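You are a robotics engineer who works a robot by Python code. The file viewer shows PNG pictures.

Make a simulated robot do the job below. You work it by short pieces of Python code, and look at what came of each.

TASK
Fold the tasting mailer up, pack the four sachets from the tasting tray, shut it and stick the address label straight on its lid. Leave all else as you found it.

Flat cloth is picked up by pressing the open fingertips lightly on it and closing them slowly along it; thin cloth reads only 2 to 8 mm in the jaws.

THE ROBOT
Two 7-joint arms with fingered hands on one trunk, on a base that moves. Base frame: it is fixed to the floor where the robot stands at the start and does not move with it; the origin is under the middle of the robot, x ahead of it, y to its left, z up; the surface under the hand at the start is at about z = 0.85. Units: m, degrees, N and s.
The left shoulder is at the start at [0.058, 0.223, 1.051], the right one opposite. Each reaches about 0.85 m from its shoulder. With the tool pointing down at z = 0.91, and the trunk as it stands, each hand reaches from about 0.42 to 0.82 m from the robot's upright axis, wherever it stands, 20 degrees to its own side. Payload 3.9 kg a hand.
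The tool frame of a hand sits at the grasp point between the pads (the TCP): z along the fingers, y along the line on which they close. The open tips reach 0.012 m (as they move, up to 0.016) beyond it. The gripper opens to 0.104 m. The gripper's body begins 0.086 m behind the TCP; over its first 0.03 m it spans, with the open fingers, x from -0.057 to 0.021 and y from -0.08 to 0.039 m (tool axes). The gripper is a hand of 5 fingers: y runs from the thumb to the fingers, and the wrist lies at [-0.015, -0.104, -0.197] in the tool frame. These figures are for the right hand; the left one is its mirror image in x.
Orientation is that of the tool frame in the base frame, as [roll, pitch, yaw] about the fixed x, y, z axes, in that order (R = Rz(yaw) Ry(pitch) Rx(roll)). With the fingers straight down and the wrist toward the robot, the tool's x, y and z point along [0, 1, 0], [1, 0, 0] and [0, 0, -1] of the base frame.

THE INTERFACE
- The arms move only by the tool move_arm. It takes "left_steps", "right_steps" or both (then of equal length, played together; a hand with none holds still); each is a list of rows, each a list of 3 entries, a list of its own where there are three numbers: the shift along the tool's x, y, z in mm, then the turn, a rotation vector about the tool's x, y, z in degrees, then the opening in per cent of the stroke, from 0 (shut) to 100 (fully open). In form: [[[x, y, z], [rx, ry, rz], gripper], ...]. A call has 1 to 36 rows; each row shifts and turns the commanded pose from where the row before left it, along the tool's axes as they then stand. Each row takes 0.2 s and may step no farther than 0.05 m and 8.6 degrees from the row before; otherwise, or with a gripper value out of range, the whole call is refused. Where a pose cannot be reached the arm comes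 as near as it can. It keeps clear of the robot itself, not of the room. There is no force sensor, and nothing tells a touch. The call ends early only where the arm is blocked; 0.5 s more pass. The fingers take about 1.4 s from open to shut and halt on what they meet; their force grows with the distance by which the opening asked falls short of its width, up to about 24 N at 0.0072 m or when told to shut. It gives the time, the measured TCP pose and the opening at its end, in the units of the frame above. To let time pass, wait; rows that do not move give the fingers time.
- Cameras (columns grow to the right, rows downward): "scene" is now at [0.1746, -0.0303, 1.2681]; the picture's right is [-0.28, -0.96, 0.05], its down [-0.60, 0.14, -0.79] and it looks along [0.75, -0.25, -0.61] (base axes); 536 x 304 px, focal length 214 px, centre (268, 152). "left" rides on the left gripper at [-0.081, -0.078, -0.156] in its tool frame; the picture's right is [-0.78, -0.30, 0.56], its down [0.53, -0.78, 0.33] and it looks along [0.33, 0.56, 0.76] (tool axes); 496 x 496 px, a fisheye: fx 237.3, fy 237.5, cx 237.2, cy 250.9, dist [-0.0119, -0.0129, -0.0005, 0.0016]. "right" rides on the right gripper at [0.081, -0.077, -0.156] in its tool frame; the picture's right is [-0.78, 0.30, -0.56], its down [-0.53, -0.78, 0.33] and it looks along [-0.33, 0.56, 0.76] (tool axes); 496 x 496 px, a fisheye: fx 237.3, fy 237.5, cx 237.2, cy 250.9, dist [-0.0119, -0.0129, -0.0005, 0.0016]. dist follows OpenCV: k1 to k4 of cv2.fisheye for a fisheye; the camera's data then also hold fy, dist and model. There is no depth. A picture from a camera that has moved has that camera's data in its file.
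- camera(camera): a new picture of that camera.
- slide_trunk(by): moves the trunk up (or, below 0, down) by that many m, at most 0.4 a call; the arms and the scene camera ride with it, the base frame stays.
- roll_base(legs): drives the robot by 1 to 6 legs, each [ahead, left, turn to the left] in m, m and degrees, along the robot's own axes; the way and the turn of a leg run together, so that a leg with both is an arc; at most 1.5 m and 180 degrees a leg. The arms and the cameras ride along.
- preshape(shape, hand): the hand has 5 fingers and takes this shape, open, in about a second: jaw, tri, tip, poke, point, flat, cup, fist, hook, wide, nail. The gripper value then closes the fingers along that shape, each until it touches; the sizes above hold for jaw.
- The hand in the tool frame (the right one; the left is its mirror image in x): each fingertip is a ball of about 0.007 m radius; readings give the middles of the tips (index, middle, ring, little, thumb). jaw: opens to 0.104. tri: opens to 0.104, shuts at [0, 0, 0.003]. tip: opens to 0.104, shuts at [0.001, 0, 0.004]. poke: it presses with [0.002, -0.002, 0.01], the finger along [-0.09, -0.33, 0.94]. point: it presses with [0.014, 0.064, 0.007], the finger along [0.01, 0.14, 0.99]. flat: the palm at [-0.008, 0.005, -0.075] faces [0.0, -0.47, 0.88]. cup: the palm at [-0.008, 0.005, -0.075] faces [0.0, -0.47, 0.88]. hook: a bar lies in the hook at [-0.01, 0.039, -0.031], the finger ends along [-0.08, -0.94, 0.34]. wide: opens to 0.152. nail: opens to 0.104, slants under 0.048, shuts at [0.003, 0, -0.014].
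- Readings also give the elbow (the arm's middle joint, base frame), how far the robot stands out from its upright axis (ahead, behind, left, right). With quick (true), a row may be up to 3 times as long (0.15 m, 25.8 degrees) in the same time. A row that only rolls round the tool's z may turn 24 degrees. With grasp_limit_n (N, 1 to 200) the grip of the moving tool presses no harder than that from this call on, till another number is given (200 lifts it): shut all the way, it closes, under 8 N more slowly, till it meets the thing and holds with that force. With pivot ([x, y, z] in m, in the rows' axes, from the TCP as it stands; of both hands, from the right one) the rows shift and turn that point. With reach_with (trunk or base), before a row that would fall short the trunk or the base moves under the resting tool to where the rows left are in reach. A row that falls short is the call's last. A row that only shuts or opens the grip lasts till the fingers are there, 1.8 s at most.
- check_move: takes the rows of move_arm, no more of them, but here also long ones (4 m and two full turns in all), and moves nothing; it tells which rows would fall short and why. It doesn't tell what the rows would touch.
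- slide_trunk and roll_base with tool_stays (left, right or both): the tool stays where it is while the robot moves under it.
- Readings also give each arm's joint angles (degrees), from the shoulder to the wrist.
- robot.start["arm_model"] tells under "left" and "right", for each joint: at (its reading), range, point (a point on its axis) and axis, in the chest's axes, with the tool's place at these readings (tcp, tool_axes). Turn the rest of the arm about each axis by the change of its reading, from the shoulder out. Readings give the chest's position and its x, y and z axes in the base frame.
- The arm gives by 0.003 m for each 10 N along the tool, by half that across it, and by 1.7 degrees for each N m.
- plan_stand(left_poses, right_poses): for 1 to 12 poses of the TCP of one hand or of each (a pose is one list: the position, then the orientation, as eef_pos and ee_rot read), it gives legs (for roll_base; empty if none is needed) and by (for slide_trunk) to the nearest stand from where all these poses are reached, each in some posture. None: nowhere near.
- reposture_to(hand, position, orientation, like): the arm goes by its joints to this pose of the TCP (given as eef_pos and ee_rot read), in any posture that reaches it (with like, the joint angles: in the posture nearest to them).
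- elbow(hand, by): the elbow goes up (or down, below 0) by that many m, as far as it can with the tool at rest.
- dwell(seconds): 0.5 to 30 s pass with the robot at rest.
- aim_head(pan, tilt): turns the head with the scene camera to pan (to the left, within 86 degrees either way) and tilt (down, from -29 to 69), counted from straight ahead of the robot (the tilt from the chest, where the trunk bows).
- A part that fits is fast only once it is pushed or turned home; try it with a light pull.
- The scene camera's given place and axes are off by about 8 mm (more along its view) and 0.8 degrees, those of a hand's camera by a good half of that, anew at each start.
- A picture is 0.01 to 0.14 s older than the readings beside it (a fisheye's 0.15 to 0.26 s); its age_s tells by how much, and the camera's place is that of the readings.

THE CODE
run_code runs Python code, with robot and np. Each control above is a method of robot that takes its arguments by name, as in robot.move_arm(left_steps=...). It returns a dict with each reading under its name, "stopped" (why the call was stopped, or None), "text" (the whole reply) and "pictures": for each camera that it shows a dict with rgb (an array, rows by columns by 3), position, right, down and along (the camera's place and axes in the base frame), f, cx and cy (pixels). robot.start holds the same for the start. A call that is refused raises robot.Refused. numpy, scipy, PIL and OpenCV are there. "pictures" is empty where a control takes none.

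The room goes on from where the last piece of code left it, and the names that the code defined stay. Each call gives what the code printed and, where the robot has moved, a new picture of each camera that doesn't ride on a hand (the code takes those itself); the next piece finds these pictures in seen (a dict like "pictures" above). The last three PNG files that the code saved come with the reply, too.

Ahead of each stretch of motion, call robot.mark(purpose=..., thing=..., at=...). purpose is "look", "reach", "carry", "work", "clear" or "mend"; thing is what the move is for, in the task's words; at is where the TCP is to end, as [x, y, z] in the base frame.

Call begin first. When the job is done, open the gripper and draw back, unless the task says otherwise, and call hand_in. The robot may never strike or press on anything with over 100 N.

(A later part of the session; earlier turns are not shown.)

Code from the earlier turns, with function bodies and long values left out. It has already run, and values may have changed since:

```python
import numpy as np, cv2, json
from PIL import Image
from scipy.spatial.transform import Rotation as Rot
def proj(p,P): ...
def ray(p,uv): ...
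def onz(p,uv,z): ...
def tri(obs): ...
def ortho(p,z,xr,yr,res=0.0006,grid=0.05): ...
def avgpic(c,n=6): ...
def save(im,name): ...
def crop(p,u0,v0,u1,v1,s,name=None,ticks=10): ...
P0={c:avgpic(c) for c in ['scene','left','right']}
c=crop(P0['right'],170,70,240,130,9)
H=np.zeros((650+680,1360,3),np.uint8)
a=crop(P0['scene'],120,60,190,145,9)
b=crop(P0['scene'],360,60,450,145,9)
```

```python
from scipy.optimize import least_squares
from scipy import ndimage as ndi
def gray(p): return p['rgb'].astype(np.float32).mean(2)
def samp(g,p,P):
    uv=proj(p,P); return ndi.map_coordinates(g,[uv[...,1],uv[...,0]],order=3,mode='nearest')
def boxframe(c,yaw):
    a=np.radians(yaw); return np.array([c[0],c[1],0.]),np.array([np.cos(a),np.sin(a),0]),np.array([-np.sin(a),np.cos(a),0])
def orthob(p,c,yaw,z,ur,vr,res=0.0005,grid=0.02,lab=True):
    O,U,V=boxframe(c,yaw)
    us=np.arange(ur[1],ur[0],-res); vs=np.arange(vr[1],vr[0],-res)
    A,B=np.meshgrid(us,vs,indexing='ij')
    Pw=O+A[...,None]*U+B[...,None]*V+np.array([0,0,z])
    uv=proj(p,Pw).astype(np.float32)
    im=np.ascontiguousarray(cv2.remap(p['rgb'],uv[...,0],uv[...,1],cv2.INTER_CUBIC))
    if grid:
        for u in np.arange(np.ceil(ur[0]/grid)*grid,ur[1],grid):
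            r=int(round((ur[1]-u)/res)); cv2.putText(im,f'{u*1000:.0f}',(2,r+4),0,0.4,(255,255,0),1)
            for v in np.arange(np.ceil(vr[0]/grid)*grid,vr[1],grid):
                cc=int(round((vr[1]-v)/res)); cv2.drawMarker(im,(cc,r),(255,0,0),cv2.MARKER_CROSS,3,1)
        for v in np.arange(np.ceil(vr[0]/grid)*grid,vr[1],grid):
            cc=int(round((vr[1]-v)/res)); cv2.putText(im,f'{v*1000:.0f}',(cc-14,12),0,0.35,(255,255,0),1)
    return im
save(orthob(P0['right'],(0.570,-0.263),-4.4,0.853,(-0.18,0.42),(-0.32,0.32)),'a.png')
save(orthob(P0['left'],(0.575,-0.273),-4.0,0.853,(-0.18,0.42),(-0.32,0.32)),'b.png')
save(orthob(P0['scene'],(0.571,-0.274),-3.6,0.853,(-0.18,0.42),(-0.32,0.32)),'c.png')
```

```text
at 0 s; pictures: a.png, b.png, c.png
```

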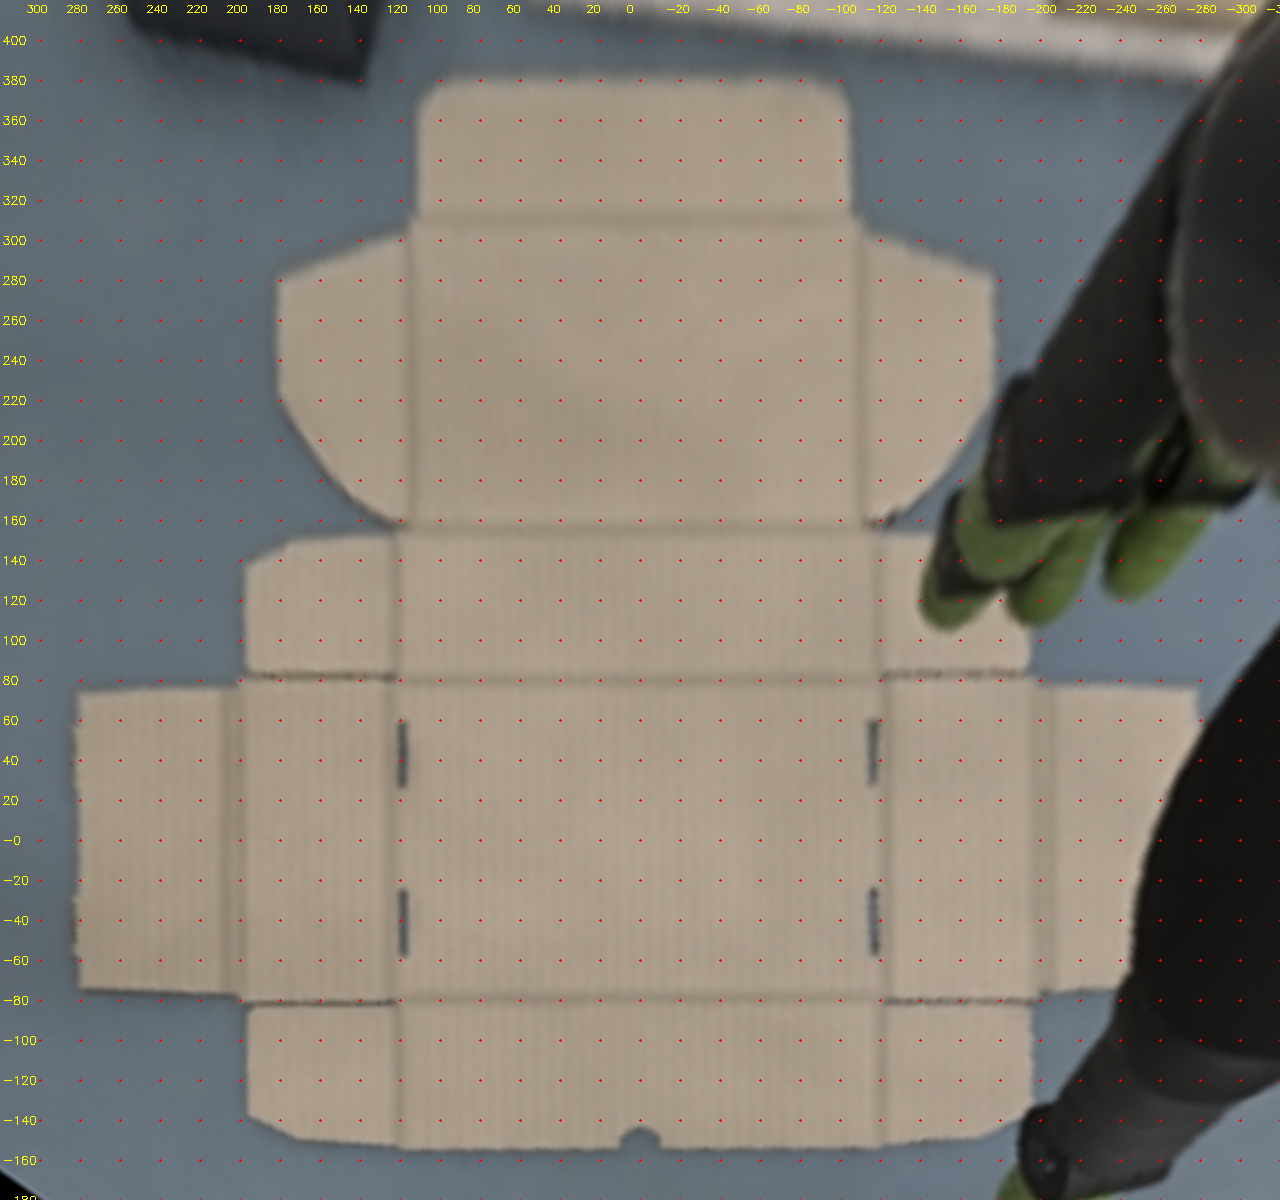

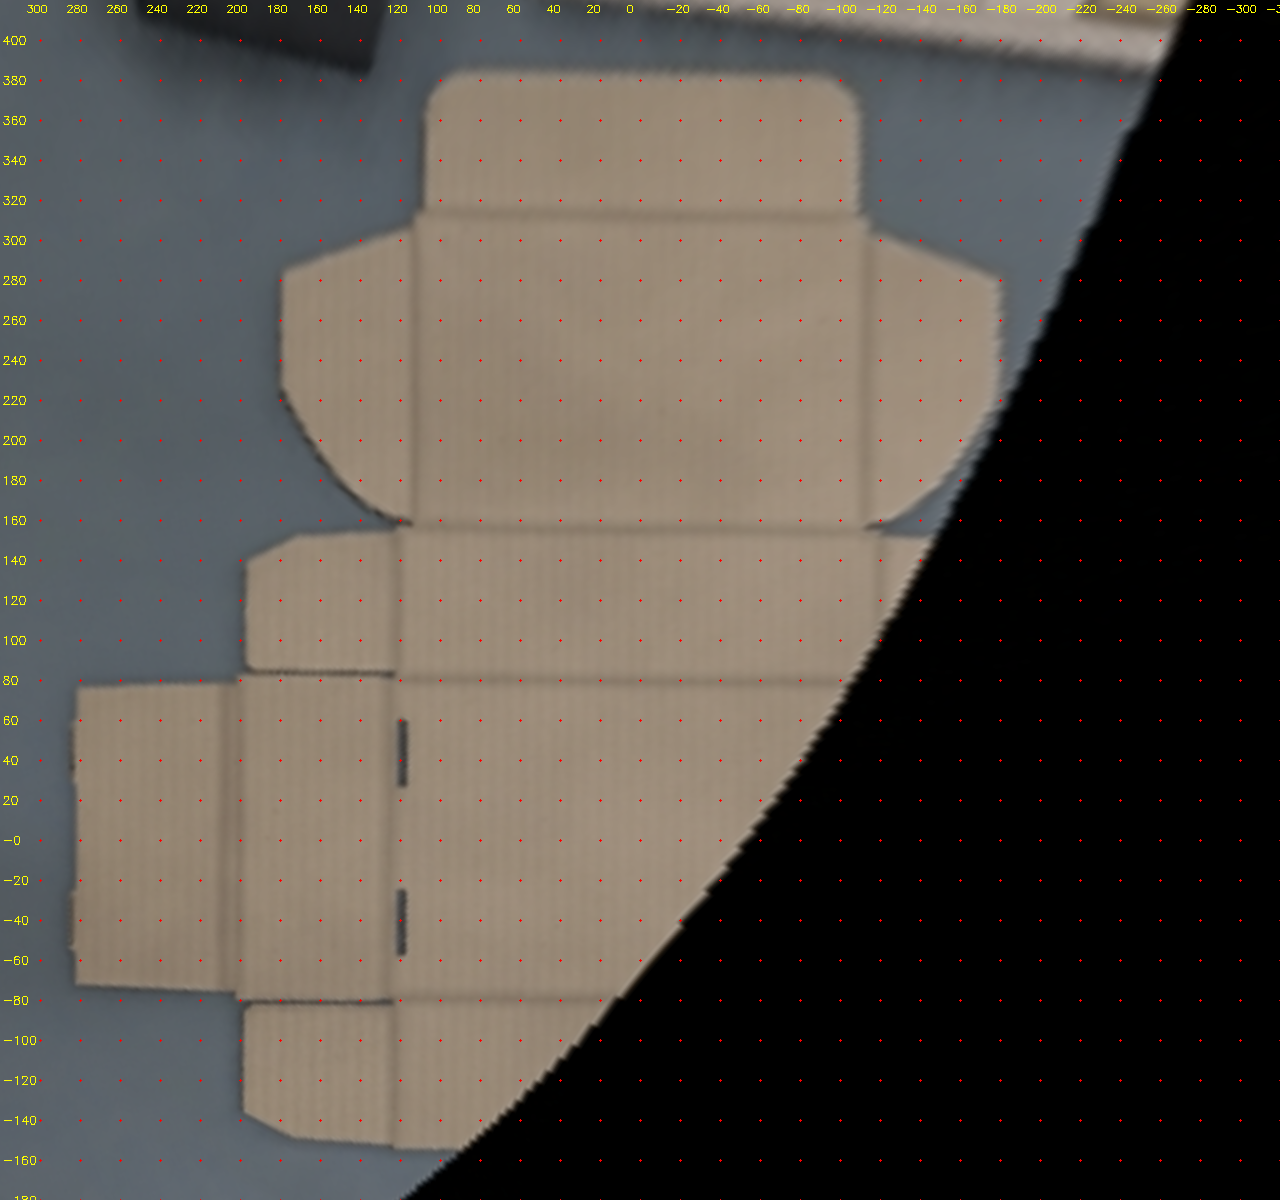

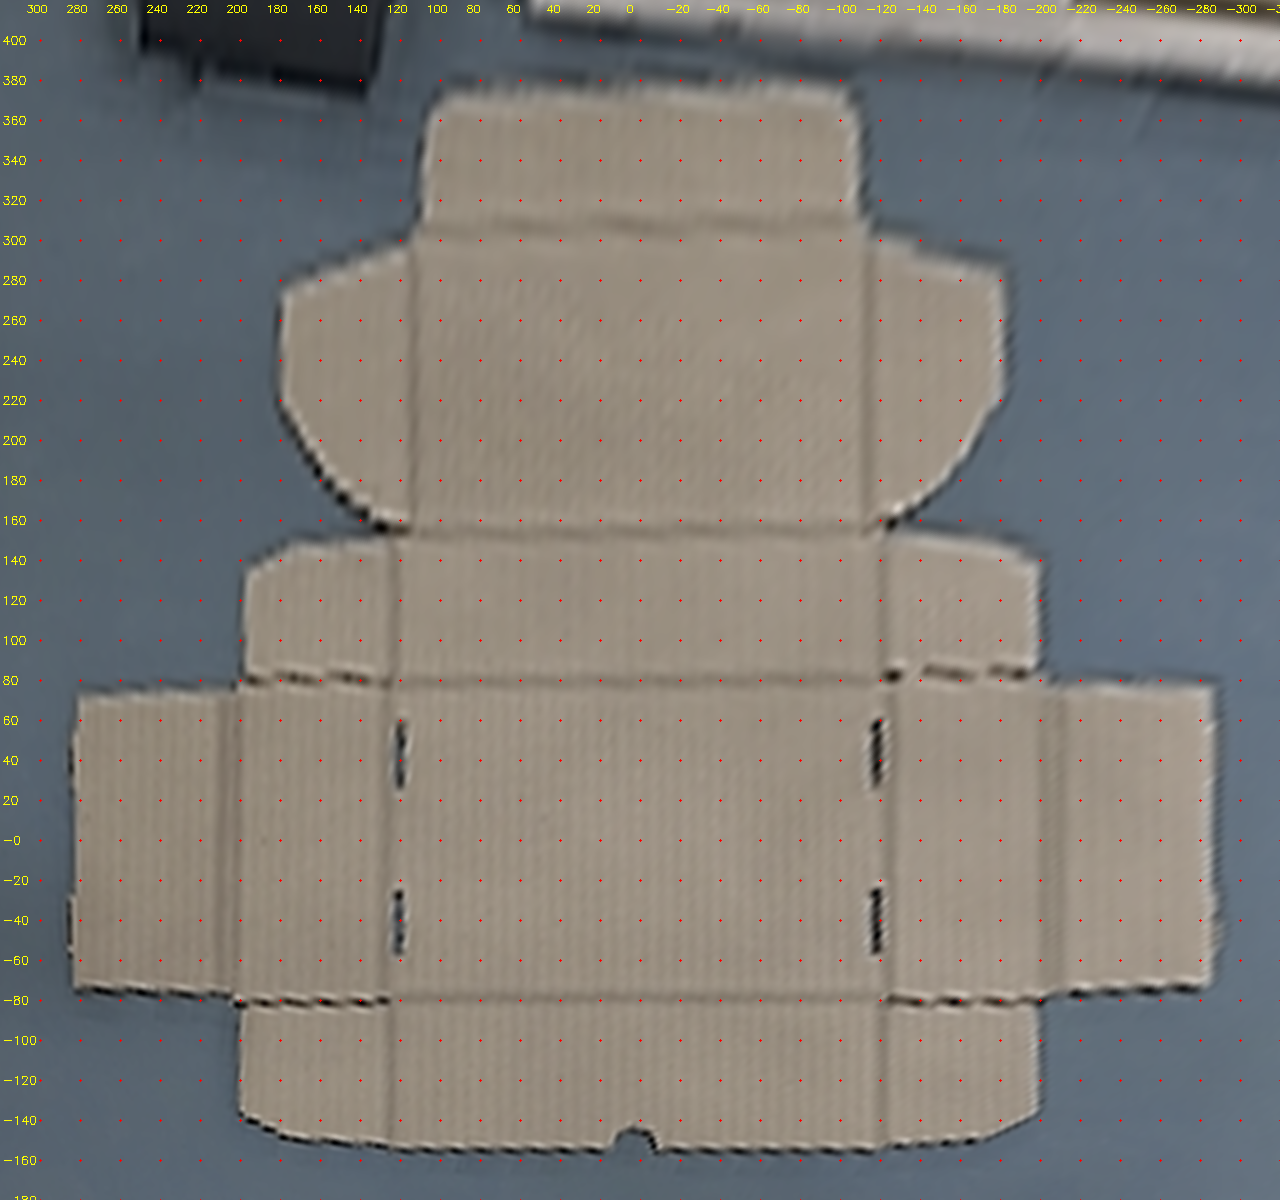

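```python
AM=robot.start['arm_model']
S=dict(robot.start)
def Rfrom(rpy): return Rot.from_euler('xyz',rpy,degrees=True).as_matrix()
def rpyof(R): return Rot.from_matrix(R).as_euler('xyz',degrees=True)
def rv(v): return Rot.from_rotvec(np.radians(v)).as_matrix()
def fk_chest(hand,q,full=False):
    m=AM[hand]; R=np.eye(3); t=np.zeros(3); pts=[];axs=[]
    for i in range(7):
        a=np.array(m['axis'][i]); a/=np.linalg.norm(a); p=np.array(m['point'][i])
        pts.append(R@p+t); axs.append(R@a)
        Ri=Rot.from_rotvec(a*np.radians(q[i]-m['at'][i])).as_matrix()
        t=R@(p-Ri@p)+t; R=R@Ri
    T=np.array(m['tool_axes']).T
    p=R@np.array(m['tcp'])+t; Rt=R@T
    return (p,Rt,np.array(pts),np.array(axs)) if full else (p,Rt)
def chest(s): return np.array(s['chest position']),np.array(s['chest axes']).T
cp,cR=chest(S)
for h in ['left','right']:
    p,R=fk_chest(h,S[h+'_joint angles']); print(h,cp+cR@p,rpyof(cR@R))
def ik(hand,p,R,cp,cR,q0,iters=80,w0=0.0):
    pc=cR.T@(np.array(p)-cp); Rc=cR.T@R
    rg=np.array(AM[hand]['range']); q=np.array(q0,float); mid=rg.mean(1); hw=(rg[:,1]-rg[:,0])/2
    for it in range(iters):
        pp,RR,pts,axs=fk_chest(hand,q,True)
        e=np.r_[pc-pp,0.25*Rot.from_matrix(Rc@RR.T).as_rotvec()]
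        J=np.vstack([np.cross(axs,pp-pts).T,0.25*axs.T])
        Jp=J.T@np.linalg.inv(J@J.T+1e-4*np.eye(6))
        x=(q-mid)/hw
        g=-0.3*x**7
        dq=Jp@e+(np.eye(7)-Jp@J)@g*(1 if it<iters-15 else 0)
        n=np.abs(dq).max()
        if n>0.3: dq*=0.3/n
        q=np.clip(q+np.degrees(dq),rg[:,0],rg[:,1])
    pp,RR=fk_chest(hand,q)
    return q,np.linalg.norm(pc-pp),np.degrees(Rot.from_matrix(Rc@RR.T).magnitude()),np.minimum(q-rg[:,0],rg[:,1]-q).min()
RD=np.array([[0,1,0],[1,0,0],[0,0,-1.]]).T  # fingers down, wrist toward robot
def ori(yaw=0,pitch=0,roll=0,base=0):
    # yaw: heading of tool y from box u (left +); pitch: fingers swing toward tool y; roll: about heading (tips swing to the left +)
    return rv([0,0,base+yaw])@rv([roll,0,0])@rv([0,-pitch,0])@RD
print(np.round(ori(0,30),2)); print(np.round(ori(0,0,30),2))
# what do plan_stand / check_move say
def pose6(p,R): return [float(x) for x in np.r_[p,rpyof(R)]]
C=np.array([0.572,-0.268]); YAW=-4.2
O,U,V=boxframe(C,YAW); Z=np.array([0,0,1.])
def B(u,v,h): return O+U*u/1000+V*v/1000+Z*(0.85+h/1000)
r=robot.plan_stand(left_poses=[pose6(B(-15,60,12),ori(-90,0,0,YAW)),pose6(B(0,270,10),ori(-90,15,0,YAW))],right_poses=[pose6(B(-140,-70,10),ori(0,15,0,YAW)),pose6(B(0,-270,10),ori(90,15,0,YAW)),pose6(B(130,-130,40),ori(100,30,0,YAW))])
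print(r['text'])
print(onz(P0['scene'],(462,257),0.82))
for z in [0.2,0.3,0.4,0.5,0.6]: print(z,onz(P0['scene'],(404,298),z))
```

```text
left [0.6001188  0.04902881 1.06463955] [1.79909742e+02 3.43401363e-02 8.99786405e+01]
right [ 0.41710291 -0.3214166   1.11208671] [1.79875818e+02 5.25238063e-02 8.99148076e+01]
[[ 0.    0.87  0.5 ]
 [ 1.    0.    0.  ]
 [ 0.    0.5  -0.87]]
[[ 0.    1.    0.  ]
 [ 0.87  0.    0.5 ]
 [ 0.5   0.   -0.87]]
legs: [[0.3, -0.15, 0.0]]
by: 0.2
[ 0.27169189 -0.52299231  0.82      ]
0.2 [ 0.3356202  -0.76043934  0.2       ]
0.3 [ 0.32054482 -0.69208063  0.3       ]
0.4 [ 0.30546943 -0.62372193  0.4       ]
0.5 [ 0.29039404 -0.55536322  0.5       ]
0.6 [ 0.27531866 -0.48700451  0.6       ]
at 0 s; pictures: scene
```

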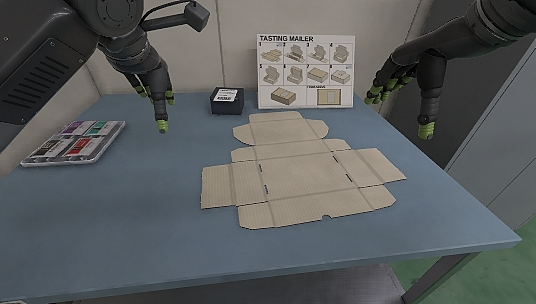

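```python
def fkfast_setup():
    out={}
    for h in AM:
        m=AM[h]; a=np.array(m['axis']); a/=np.linalg.norm(a,axis=1)[:,None]
        K=np.array([[[0,-x[2],x[1]],[x[2],0,-x[0]],[-x[1],x[0],0]] for x in a])
        out[h]=(a,np.array(m['point']),K,K@K,np.array(m['at']),np.array(m['tcp']),np.array(m['tool_axes']).T)
    return out
FS=fkfast_setup(); I3=np.eye(3)
def fk_chest(hand,q,full=False):
    a,P,K,K2,at,tcp,T=FS[hand]; d=np.radians(np.asarray(q)-at); s=np.sin(d); c=1-np.cos(d)
    R=I3; t=np.zeros(3); pts=np.empty((7,3)); axs=np.empty((7,3))
    for i in range(7):
        pts[i]=R@P[i]+t; axs[i]=R@a[i]
        R=R@(I3+s[i]*K[i]+c[i]*K2[i]); t=pts[i]-R@P[i]
    return (R@tcp+t,R@T,pts,axs) if full else (R@tcp+t,R@T)
def logR(R):
    w=np.array([R[2,1]-R[1,2],R[0,2]-R[2,0],R[1,0]-R[0,1]])/2; s=np.linalg.norm(w); c=(np.trace(R)-1)/2
    return w*(np.arctan2(s,c)/s) if s>1e-9 else w
def ik(hand,p,R,cp,cR,q0,iters=60):
    pc=cR.T@(np.array(p)-cp); Rc=cR.T@R
    rg=np.array(AM[hand]['range']); q=np.array(q0,float); mid=rg.mean(1); hw=(rg[:,1]-rg[:,0])/2
    for it in range(iters):
        pp,RR,pts,axs=fk_chest(hand,q,True)
        e=np.r_[pc-pp,0.25*logR(Rc@RR.T)]
        J=np.vstack([np.cross(axs,pp-pts).T,0.25*axs.T])
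        Jp=J.T@np.linalg.inv(J@J.T+3e-4*np.eye(6))
        x=(q-mid)/hw
        dq=Jp@e+(np.eye(7)-Jp@J)@(-0.2*x**7)*(1 if it<iters-12 else 0)
        n=np.abs(dq).max()
        if n>0.3: dq*=0.3/n
        q=np.clip(q+np.degrees(dq),rg[:,0],rg[:,1])
    pp,RR=fk_chest(hand,q)
    return q,np.linalg.norm(pc-pp),np.degrees(np.linalg.norm(logR(Rc@RR.T))),np.minimum(q-rg[:,0],rg[:,1]-q).min()
tests={'Lhold90':('left',(-15,60,12),(-90,0,0)),'Lhold90p':('left',(-15,60,12),(-90,15,0)),'Lhold60':('left',(-15,60,12),(-60,0,0)),'Lhold45':('left',(-15,60,12),(-45,10,0)),
'Rfront0':('right',(-140,-70,10),(0,15,0)),'Rfront30':('right',(-140,-70,10),(30,15,0)),'Rfront1':('right',(-30,-70,60),(0,15,0)),
'Rside':('right',(0,-270,10),(90,15,0)),'Rside30':('right',(0,-270,10),(90,30,0)),'Rside2':('right',(0,-60,120),(90,15,0)),'Rlock':('right',(0,-120,40),(90,0,0)),
'Rback':('right',(130,-130,40),(100,30,0)),'Rback2':('right',(130,-130,40),(75,40,0)),'Rflap':('right',(240,-170,10),(90,20,0)),'Rflap60':('right',(240,-170,10),(60,30,0)),'Rear':('right',(120,-190,10),(90,20,0))}
print(' '*14,' '.join(f'{k:>9s}' for k in tests))
for D in [0.57,0.50,0.44,0.38]:
  for cz in [1.058,1.16,1.26]:
    row=[]
    for k,(h,b,o) in tests.items():
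        p=np.array([D+b[0]/1000,b[1]/1000,0.85+b[2]/1000])
        q,e,er,m=ik(h,p,ori(*o),np.array([0.02,0,cz]),cR,S[h+'_joint angles'])
        row.append(f'{m:9.0f}' if e<0.002 and er<1 else f'   x{e*1000:3.0f}mm')
    print(D,f'{cz:.2f}    ',' '.join(row))
```

```text
Lhold90  Lhold90p   Lhold60   Lhold45   Rfront0  Rfront30   Rfront1     Rside   Rside30    Rside2     Rlock     Rback    Rback2     Rflap   Rflap60      Rear
0.57 1.06            35        39        43        39         5         5        26    x 59mm    x 66mm    x 37mm    x 40mm    x 93mm    x 61mm    x154mm    x 77mm    x 73mm
0.57 1.16            42        44        52        43         7         1        15    x 71mm    x 71mm    x 43mm    x 45mm    x113mm    x 71mm    x170mm    x 92mm    x 88mm
0.57 1.26            45        46        52        52    x  5mm    x 23mm         3    x 75mm    x 85mm    x 50mm    x 53mm    x139mm    x 94mm    x202mm    x123mm    x110mm
0.5 1.06            38        43        34        23    x 37mm    x 60mm        12    x 49mm    x 52mm    x 28mm    x 32mm    x 63mm    x 51mm    x 99mm    x 57mm    x 64mm
0.5 1.16            44        50        37        27         2    x 28mm        14    x 59mm    x 65mm    x 34mm    x 37mm    x 73mm    x 64mm    x114mm    x 65mm    x 68mm
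0.5 1.26            53        56        45        37         0    x 36mm         1    x 71mm    x 79mm    x 42mm    x 44mm    x 95mm    x 73mm    x143mm    x 86mm    x 77mm
0.44 1.06            32        32        21        11    x 89mm    x149mm         2    x 43mm    x 60mm    x 21mm    x 26mm    x 58mm    x 43mm    x 67mm    x 45mm    x 51mm
0.44 1.16            35        36        24        15    x 30mm    x 96mm         4    x 54mm    x 58mm    x 28mm    x 32mm    x 70mm    x 54mm    x 81mm    x 58mm    x 62mm
0.44 1.26            43        47        32        26    x  9mm    x 55mm         1    x 65mm    x 74mm    x 37mm    x 38mm    x 74mm    x 70mm    x103mm    x 71mm    x 74mm
0.38 1.06            19        18         9    x  6mm    x113mm    x238mm    x 46mm    x 57mm    x 73mm    x 15mm    x 20mm    x 47mm    x 38mm    x 63mm    x 37mm    x 44mm
0.38 1.16            22        23        12         4    x 46mm    x120mm    x 29mm    x 51mm    x 55mm    x 23mm    x 27mm    x 58mm    x 49mm    x 67mm    x 48mm    x 54mm
0.38 1.26            31        34        21        16    x 40mm    x164mm         4    x 62mm    x 69mm    x 32mm    x 32mm    x 74mm    x 62mm    x 75mm    x 64mm    x 66mm
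at 0 s; pictures: none, as the robot has not moved
```

```python
QN=[80,30,-40,80,50,-90,45]
print(' '*14,' '.join(f'{k:>9s}' for k in tests))
for D in [0.57,0.50,0.44,0.38]:
  for cz in [1.058,1.16,1.26]:
    row=[]
    for k,(h,b,o) in tests.items():
        p=np.array([D+b[0]/1000,b[1]/1000,0.85+b[2]/1000])
        q,e,er,m=ik(h,p,ori(*o),np.array([0.02,0,cz]),cR,QN)
        row.append(f'{m:9.0f}' if e<0.002 and er<1 else f'   x{e*1000:3.0f}mm')
    print(D,f'{cz:.2f}    ',' '.join(row))
for k,(h,b,o) in tests.items():
    p=np.array([0.48+b[0]/1000,b[1]/1000,0.85+b[2]/1000])
    q,e,er,m=ik(h,p,ori(*o),np.array([0.02,0,1.2]),cR,QN); pts=fk_chest(h,q,True)[2]
    print(k,np.round(q),round(e,4),'elbow',np.round(np.array([0.02,0,1.2])+cR@pts[3],2),'wrist',np.round(np.array([0.02,0,1.2])+cR@pts[5],2))
```

```text
Lhold90  Lhold90p   Lhold60   Lhold45   Rfront0  Rfront30   Rfront1     Rside   Rside30    Rside2     Rlock     Rback    Rback2     Rflap   Rflap60      Rear
0.57 1.06            34        37        40        39         5         5        24        23        19        31        30    x 48mm        28    x111mm    x 47mm    x 25mm
0.57 1.16            39        41        48        43        11        11        25        26        19        36        35    x 61mm    x  5mm    x109mm    x 64mm    x 36mm
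0.57 1.26            43        44        49        52        23        23        35        28    x  5mm        40        40    x 81mm    x 36mm    x145mm    x 91mm    x 58mm
0.5 1.06            36        40        34        23    x 34mm    x 56mm        12        27        23        34        33        13        41    x 58mm        29        24
0.5 1.16            41        46        37        27         2    x  6mm        14        31        25        39        37    x  9mm        41    x 67mm    x  4mm        26
0.5 1.26            48        51        45        37        15        13        23        33        24        44        43    x 32mm        33    x 82mm    x 38mm    x  6mm
0.44 1.06            32        32        21        11    x 80mm    x136mm         2        29        26        36        34        22        45    x 14mm        51        29
0.44 1.16            35        36        24        15    x 29mm    x 72mm         4        34        28        35        36        24        46    x 26mm        48        32
0.44 1.26            43        47        32        26        10         7        14        38        29        39        43        22        45    x 48mm        28        33
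0.38 1.06            19        18         9    x  6mm    x 98mm    x199mm    x 44mm        32        28        23        22        27        44        25        55        32
0.38 1.16            22        23        12         4    x 53mm    x125mm    x 24mm        38        31        21        23        29        51        28        57        36
0.38 1.26            31        34        21        16         7         2         6        42        32        26        30        29        49    x  4mm        50        38
Lhold90 [ 59.  33. -58.  97.  81. -71. -40.] 0.0 elbow [0.28 0.39 1.02] wrist [0.48 0.16 1.06]
Lhold90p [ 49.  35. -47.  95.  91. -66. -54.] 0.0 elbow [0.24 0.4  0.99] wrist [0.48 0.21 1.03]
Lhold60 [ 54.  36. -57. 109.  57. -65.  -1.] 0.0 elbow [0.26 0.4  1.01] wrist [0.43 0.16 1.06]
Lhold45 [ 45.  39. -54. 117.  38. -57.  18.] 0.0 elbow [0.22 0.42 0.98] wrist [0.38 0.17 1.04]
Rfront0 [ 14.  24. -59. 140. -30. -94.  55.] 0.0 elbow [ 0.09 -0.34  0.89] wrist [ 0.19 -0.09  1.02]
Rfront30 [ 26.  46. -62. 143.  -2. -68.  49.] 0.0 elbow [ 0.13 -0.44  0.97] wrist [ 0.22 -0.16  1.02]
Rfront1 [ 53.  31. -70. 130.   2. -98.  73.] 0.0 elbow [ 0.26 -0.37  0.99] wrist [ 0.3  -0.09  1.07]
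Rside [ 44.  50. -33.  79. 109. -82. -81.] 0.0 elbow [ 0.2  -0.47  1.03] wrist [ 0.5  -0.42  1.02]
Rside30 [ 40.  45. -24.  69. 117. -89. -91.] 0.0 elbow [ 0.19 -0.45  1.  ] wrist [ 0.5  -0.46  0.98]
Rside2 [ 61.  36. -45.  98.  96. -73. -44.] 0.0 elbow [ 0.28 -0.4   1.03] wrist [ 0.5  -0.21  1.13]
Rlock [ 61.  40. -54.  96.  89. -75. -47.] 0.0 elbow [ 0.27 -0.42  1.04] wrist [ 0.5  -0.22  1.09]
Rback [  80.   10.  -36.    7.  102.  -99. -110.] 0.0022 elbow [ 0.37 -0.27  1.1 ] wrist [ 0.65 -0.31  1.01]
Rback2 [ 50.  23. -21.  58. 106. -72. -82.] 0.0 elbow [ 0.27 -0.34  0.97] wrist [ 0.57 -0.33  0.97]
Rflap [ 77.  14. -35.  19.  93. -83. -99.] 0.0626 elbow [ 0.36 -0.29  1.08] wrist [ 0.66 -0.32  1.03]
Rflap60 [ 75.  13. -22.  10.  98. -65. -97.] 0.0001 elbow [ 0.36 -0.29  1.08] wrist [ 0.64 -0.34  0.98]
Rear [ 66.  26. -40.  42. 103. -86. -91.] 0.0 elbow [ 0.31 -0.36  1.04] wrist [ 0.62 -0.36  1.01]
at 0 s; pictures: none, as the robot has not moved
```

```python
def bright(im,g=0.55): return (255*(im/255.)**g).astype(np.uint8)
a=bright(crop(P0['left'],260,390,460,496,5)); b=bright(crop(P0['right'],0,280,130,460,5))
H=np.zeros((900,1650,3),np.uint8); H[:530,:1000]=a; H[:,1000:]=b
save(H,'a.png')
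save(bright(crop(P0['scene'],0,220,536,304,3,ticks=20)),'b.png')
for z in [0.2,0.3,0.4]:
    print(z,[np.round(onz(P0['right'],uv,z),3) for uv in [(15,312),(45,330),(68,360),(74,390),(65,420)]])
```

```text
0.2 [array([0.219, 0.132, 0.2  ]), array([ 0.241, -0.032,  0.2  ]), array([ 0.185, -0.177,  0.2  ]), array([ 0.075, -0.248,  0.2  ]), array([-0.087, -0.253,  0.2  ])]
0.3 [array([0.231, 0.097, 0.3  ]), array([ 0.25 , -0.051,  0.3  ]), array([ 0.2  , -0.183,  0.3  ]), array([ 0.1  , -0.247,  0.3  ]), array([-0.047, -0.252,  0.3  ])]
0.4 [array([0.242, 0.062, 0.4  ]), array([ 0.26 , -0.071,  0.4  ]), array([ 0.215, -0.189,  0.4  ]), array([ 0.125, -0.246,  0.4  ]), array([-0.006, -0.251,  0.4  ])]
at 0 s; pictures: a.png, b.png
```

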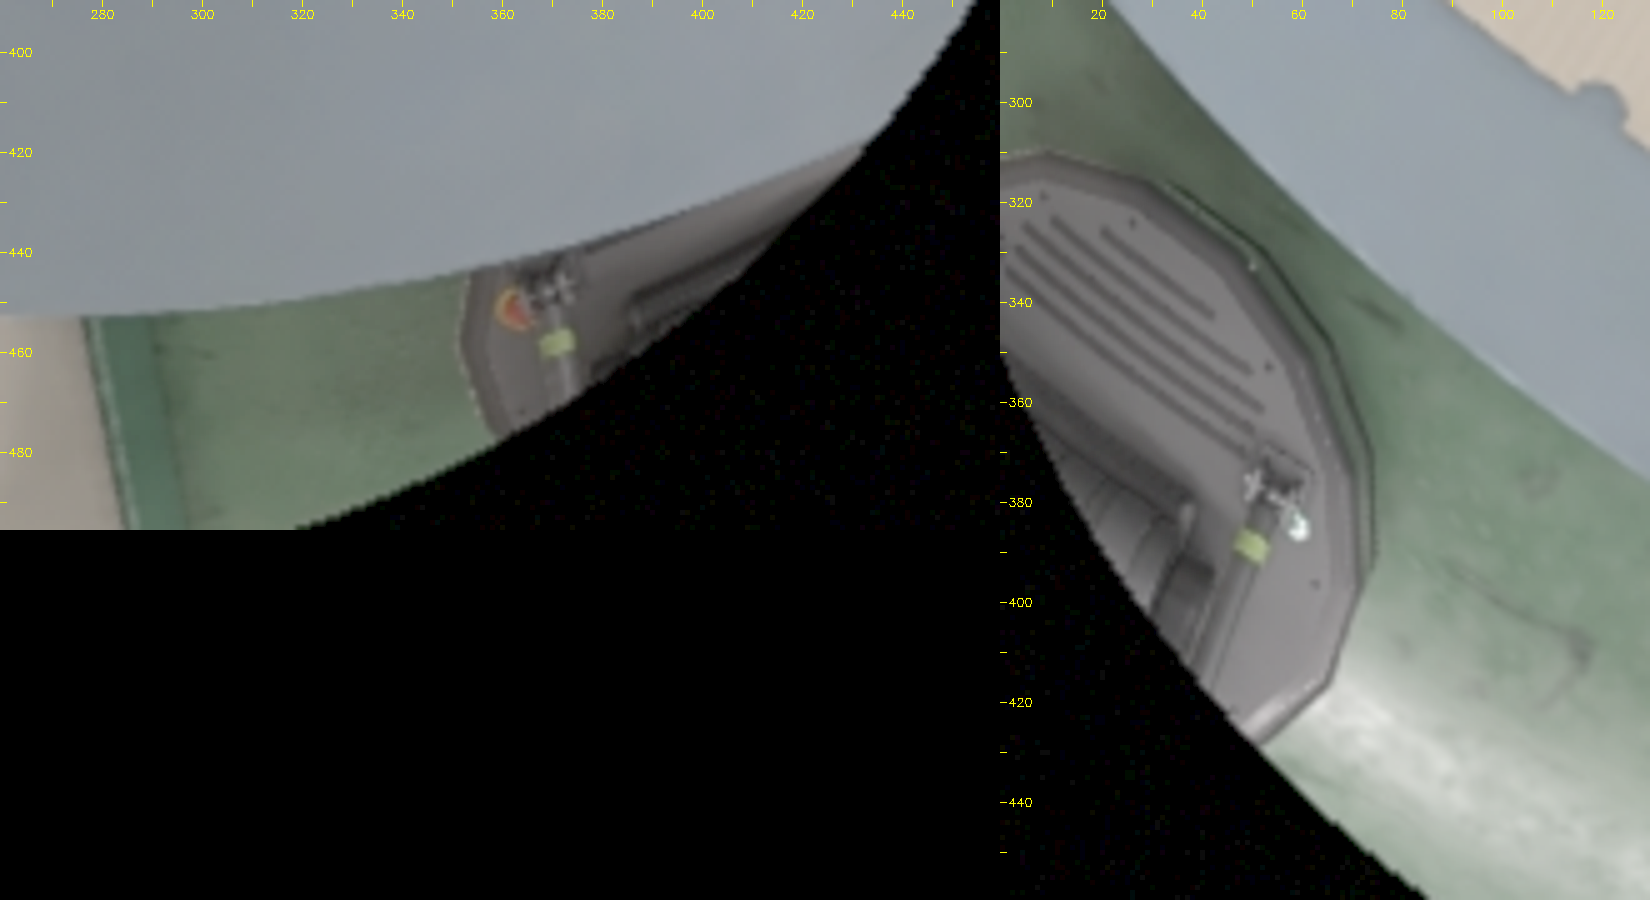

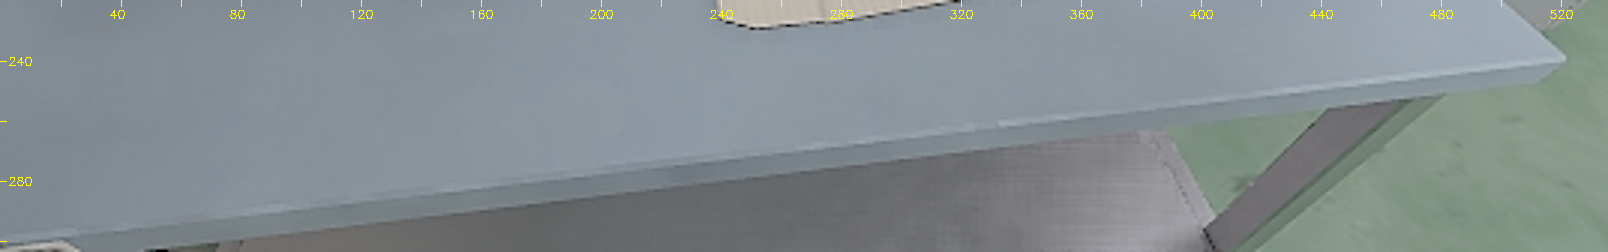

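```python
for z in [0.2,0.25,0.3,0.35,0.4]:
    print(z,'leftedge',np.round(onz(P0['left'],(352,455),z),3),'rightedge',np.round(onz(P0['right'],(71,400),z),3),'bands',np.round(onz(P0['left'],(371,458),z+0.1),3),np.round(onz(P0['right'],(50,389),z+0.1),3))
sc=P0['scene']
e1=onz(sc,(521,238.5),0.85); e2=onz(sc,(80,293),0.85); e3=onz(sc,(370,108),0.85)
print(e1,e2,e3, np.degrees(np.arctan2(*(e2-e1)[[0,1]])), np.degrees(np.arctan2(*(e3-e1)[[1,0]])))
tv=(e2-e1)/np.linalg.norm(e2-e1); tu=np.array([tv[1],-tv[0],0])
for nm,uv in [('backleft',(442,255.5)),('frontleft',(469,252.5)),('frontright',(481,251)),('shelf',(402,297))]:
    print(nm,[(z,np.round([(onz(sc,uv,z)-e1)@tu,(onz(sc,uv,z)-e1)@tv],3).tolist()) for z in ([0.82,0.8,0.78,0.76] if nm!='shelf' else [0.3,0.35,0.4,0.45,0.5])])
```

```text
0.2 leftedge [0.059 0.258 0.2  ] rightedge [ 0.023 -0.25   0.2  ] bands [0.057 0.163 0.3  ] [ 0.047 -0.158  0.3  ]
0.25 leftedge [0.082 0.243 0.25 ] rightedge [ 0.038 -0.25   0.25 ] bands [0.082 0.152 0.35 ] [ 0.063 -0.162  0.35 ]
0.3 leftedge [0.105 0.229 0.3  ] rightedge [ 0.053 -0.249  0.3  ] bands [0.108 0.141 0.4  ] [ 0.078 -0.167  0.4  ]
0.35 leftedge [0.128 0.215 0.35 ] rightedge [ 0.068 -0.249  0.35 ] bands [0.134 0.131 0.45 ] [ 0.094 -0.171  0.45 ]
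0.4 leftedge [0.151 0.2   0.4  ] rightedge [ 0.083 -0.249  0.4  ] bands [0.159 0.12  0.5  ] [ 0.109 -0.175  0.5  ]
[ 0.26134291 -0.66441187  0.85      ] [0.39088985 0.21263906 0.85      ] [ 0.90311338 -0.75081989  0.85      ] 8.402258786936171 -7.668193600909793
backleft [(0.82, [-0.002, 0.184]), (0.8, [0.006, 0.165]), (0.78, [0.014, 0.146]), (0.76, [0.021, 0.126])]
frontleft [(0.82, [-0.003, 0.116]), (0.8, [0.005, 0.094]), (0.78, [0.012, 0.072]), (0.76, [0.02, 0.05])]
frontright [(0.82, [-0.003, 0.085]), (0.8, [0.005, 0.061]), (0.78, [0.012, 0.038]), (0.76, [0.02, 0.014])]
shelf [(0.3, [0.067, -0.013]), (0.35, [0.054, 0.02]), (0.4, [0.042, 0.052]), (0.45, [0.029, 0.084]), (0.5, [0.016, 0.117])]
at 0 s; pictures: none, as the robot has not moved
```

```python
print(onz(sc,(515,230),0),onz(sc,(446,168),0))
LOG=[]
def upd(r):
    for k,v in r.items():
        if k not in('pictures','text'): S[k]=v
    return r
robot.mark(purpose='reach',thing='tasting mailer',at=[float(x) for x in B(-15,60,12)])
r=upd(robot.slide_trunk(by=0.19)); print(r['text'])
```

```text
[ 0.49434456 -1.98983053  0.        ] [ 1.13089929 -2.1126357   0.        ]
time_s: 3.0
left_eef_pos: [0.603, 0.0487, 1.2521]
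left_ee_rot: [179.9, -0.2, 90.0]
left_gripper_width: 0.1036
left_shape: jaw
left_fingertips: [[-0.0061, 0.0581, 0.0035], [0.0108, 0.0592, 0.0041], [0.028, 0.0597, -0.0005], [0.0426, 0.0573, -0.0194], [0.0002, -0.0587, 0.0018]]
left_joint angles: [87.7, 3.9, -40.7, 67.1, 33.7, -105.3, 36.5]
left_elbow: [0.3382, 0.2315, 1.2515]
right_eef_pos: [0.4199, -0.3231, 1.2989]
right_ee_rot: [179.9, 0.0, 90.0]
right_gripper_width: 0.1037
right_shape: jaw
right_fingertips: [[0.0058, 0.0574, 0.0027], [-0.0109, 0.0581, 0.0046], [-0.0283, 0.059, -0.0002], [-0.0429, 0.057, -0.0186], [0.0005, -0.0585, 0.0022]]
right_joint angles: [93.6, 59.9, -43.5, 107.6, -101.4, 110.1, -141.0]
right_elbow: [0.1853, -0.4995, 1.2733]
trunk travel left (down, up): [-0.365, 0.026]
robot x, y, heading: [-0.002, -0.0015, 0.1]
stands out: [0.679, 0.323, 0.306, 0.58]
chest position: [-0.0264, -0.003, 1.2504]
chest axes: [[1.0, 0.0, -0.0053], [0.0, 1.0, 0.0017], [0.0053, -0.0017, 1.0]]
head pan, tilt: [-16.5, 28.3]
at 3 s; pictures: scene
```

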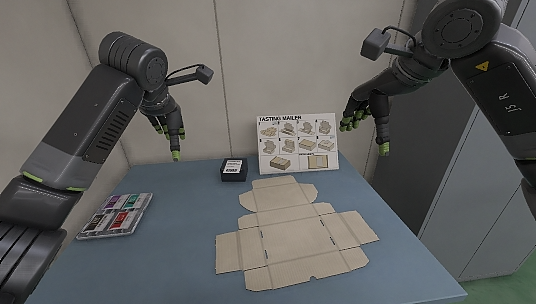

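```python
def snap(cams=('scene','left','right'),n=3,tag=None):
    out={}
    for c in cams:
        out[c]=avgpic(c,n); out[c]['cam']=c
    out['S']=dict(S); LOG.append(out); return out
for c in P0: P0[c]['cam']=c
P0['S']=dict(robot.start); LOG.append(P0)
P1=snap()
cp,cR=chest(S)
print(' '*9,' '.join(f'{k:>9s}' for k in tests))
for D in [0.48,0.45,0.42,0.39]:
    row=[]
    for k,(h,b,o) in tests.items():
        p=np.array([D+b[0]/1000,b[1]/1000,0.85+b[2]/1000])
        q,e,er,m=ik(h,p,ori(*o),cp,cR,QN)
        row.append(f'{m:9.0f}' if e<0.002 and er<1 else f'   x{e*1000:3.0f}mm')
    print(D,'    ',' '.join(row))
def up2(p,s=2): 
    im=p['rgb']; return np.array(Image.fromarray(im).resize((im.shape[1]*s,im.shape[0]*s),Image.BICUBIC))
save(bright(np.hstack([up2(P1['left']),up2(P1['right'])]),0.7),'a.png')
```

```text
Lhold90  Lhold90p   Lhold60   Lhold45   Rfront0  Rfront30   Rfront1     Rside   Rside30    Rside2     Rlock     Rback    Rback2     Rflap   Rflap60      Rear
0.48             47        49        50        42        17        16        27        32        23        43        42    x 49mm         5    x104mm    x 56mm    x 25mm
0.45             48        51        44        36        14        12        22        34        25        45        44    x 28mm        37    x 88mm    x 32mm    x  3mm
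0.42             49        52        37        30        11         9        17        36        27        45        45    x  5mm        43    x 66mm    x  5mm        31
0.39             42        45        31        25         9         6        13        38        29        38        42        24        45    x 44mm        33        34
at 3 s; pictures: a.png
```

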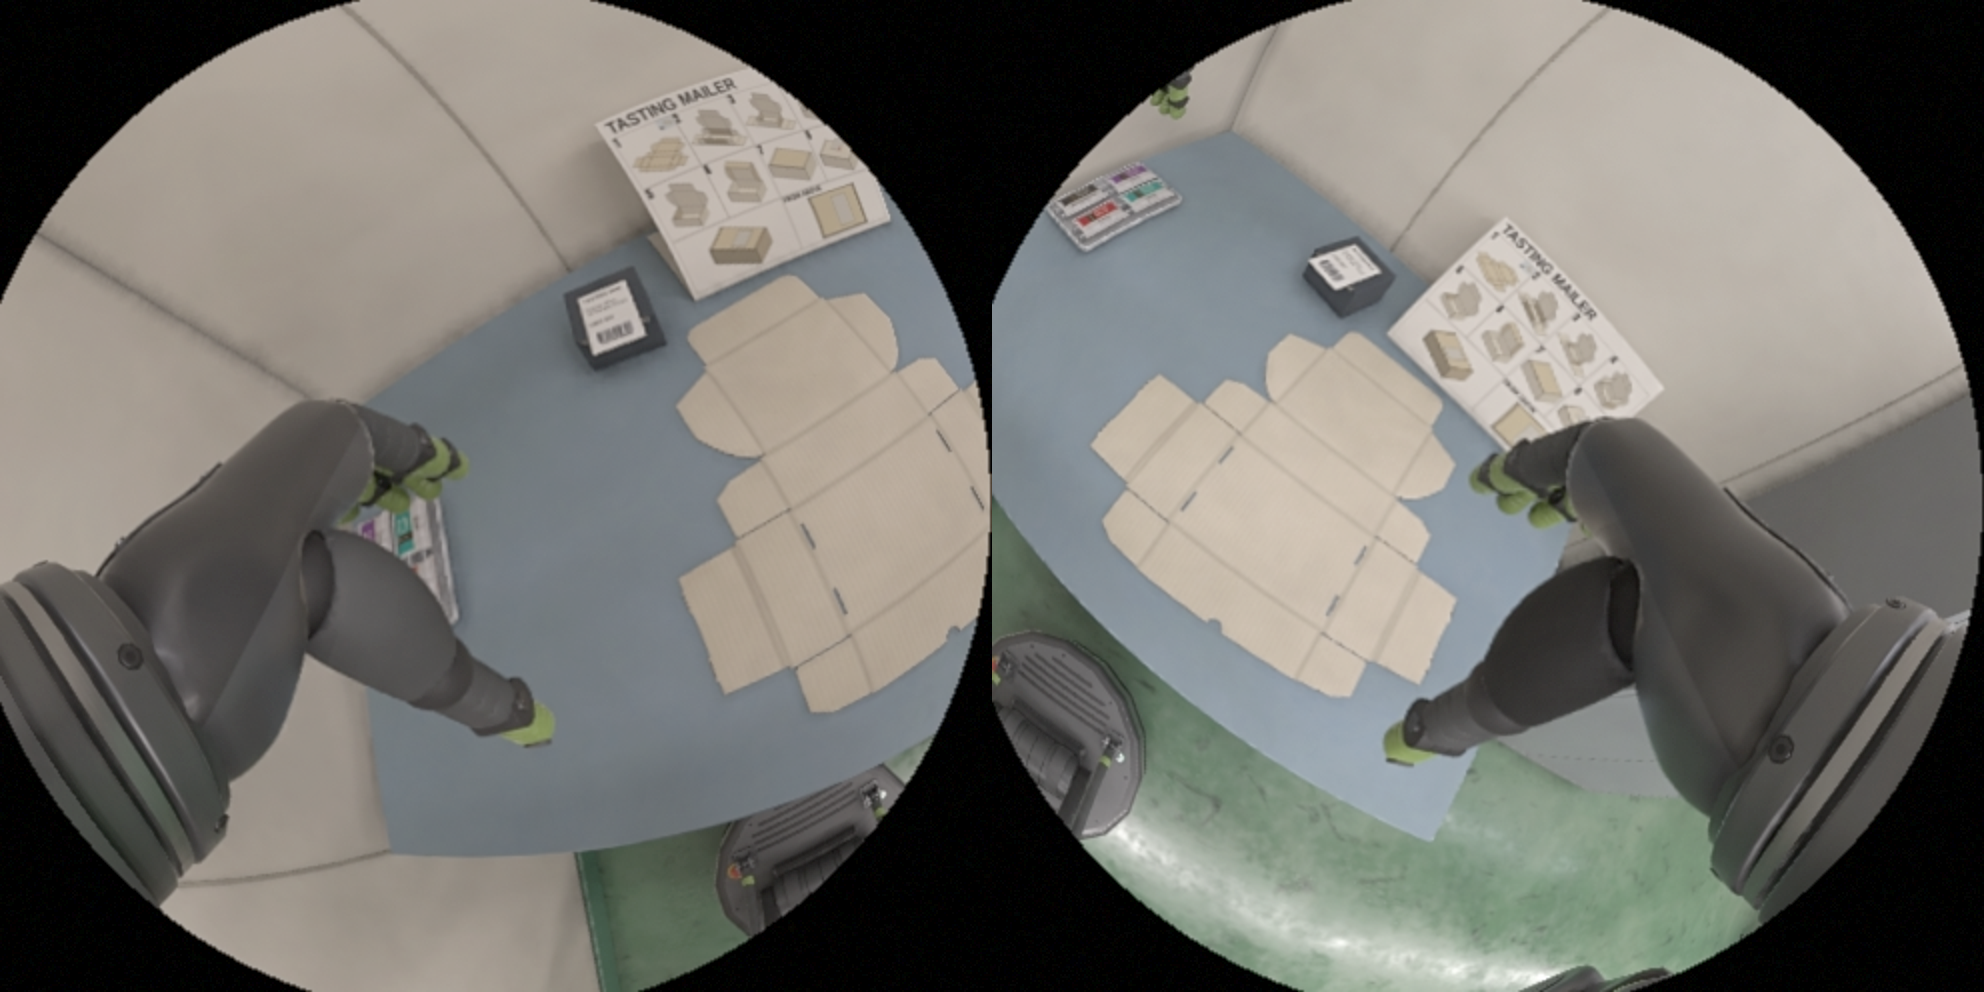

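```python
def roll_to(x,y,hd,**kw):
    x0,y0,h0=S['robot x, y, heading']; th=np.radians(hd-h0); a=np.radians(h0)+th/2
    d=np.array([x-x0,y-y0]); k=1 if abs(th)<1e-6 else (th/2)/np.sin(th/2)
    leg=[float(k*(np.cos(a)*d[0]+np.sin(a)*d[1])),float(k*(-np.sin(a)*d[0]+np.cos(a)*d[1])),float(hd-h0)]
    return upd(robot.roll_base(legs=[leg],**kw))
def show(hands=('left','right')):
    print('t',S['time_s'],'stopped:',S['stopped'],'base',S['robot x, y, heading'],'chest',S['chest position'])
    for h in hands:
        print(' ',h,S[h+'_eef_pos'],S[h+'_ee_rot'],'w',S[h+'_gripper_width'],S[h+'_shape'],'q',S[h+'_joint angles'])
r=roll_to(0.083,-0.232,-4.2); show()
r=upd(robot.aim_head(pan=0,tilt=52))
P2=snap()
save(bright(np.hstack([up2(P2['left']),up2(P2['right'])]),0.7),'a.png')
```

```text
t 5.6 stopped: None base [0.084, -0.2356, -4.3] chest [0.0574, -0.2346, 1.2494]
  left [0.689, -0.2325, 1.2514] [180.0, -0.1, 85.6] w 0.1036 jaw q [87.7, 3.9, -40.7, 67.0, 33.7, -105.3, 36.5]
  right [0.4788, -0.5867, 1.2987] [179.8, -0.1, 85.7] w 0.1037 jaw q [93.8, 59.7, -43.5, 107.6, -101.4, 110.2, -141.0]
at 7 s; pictures: scene, a.png
```

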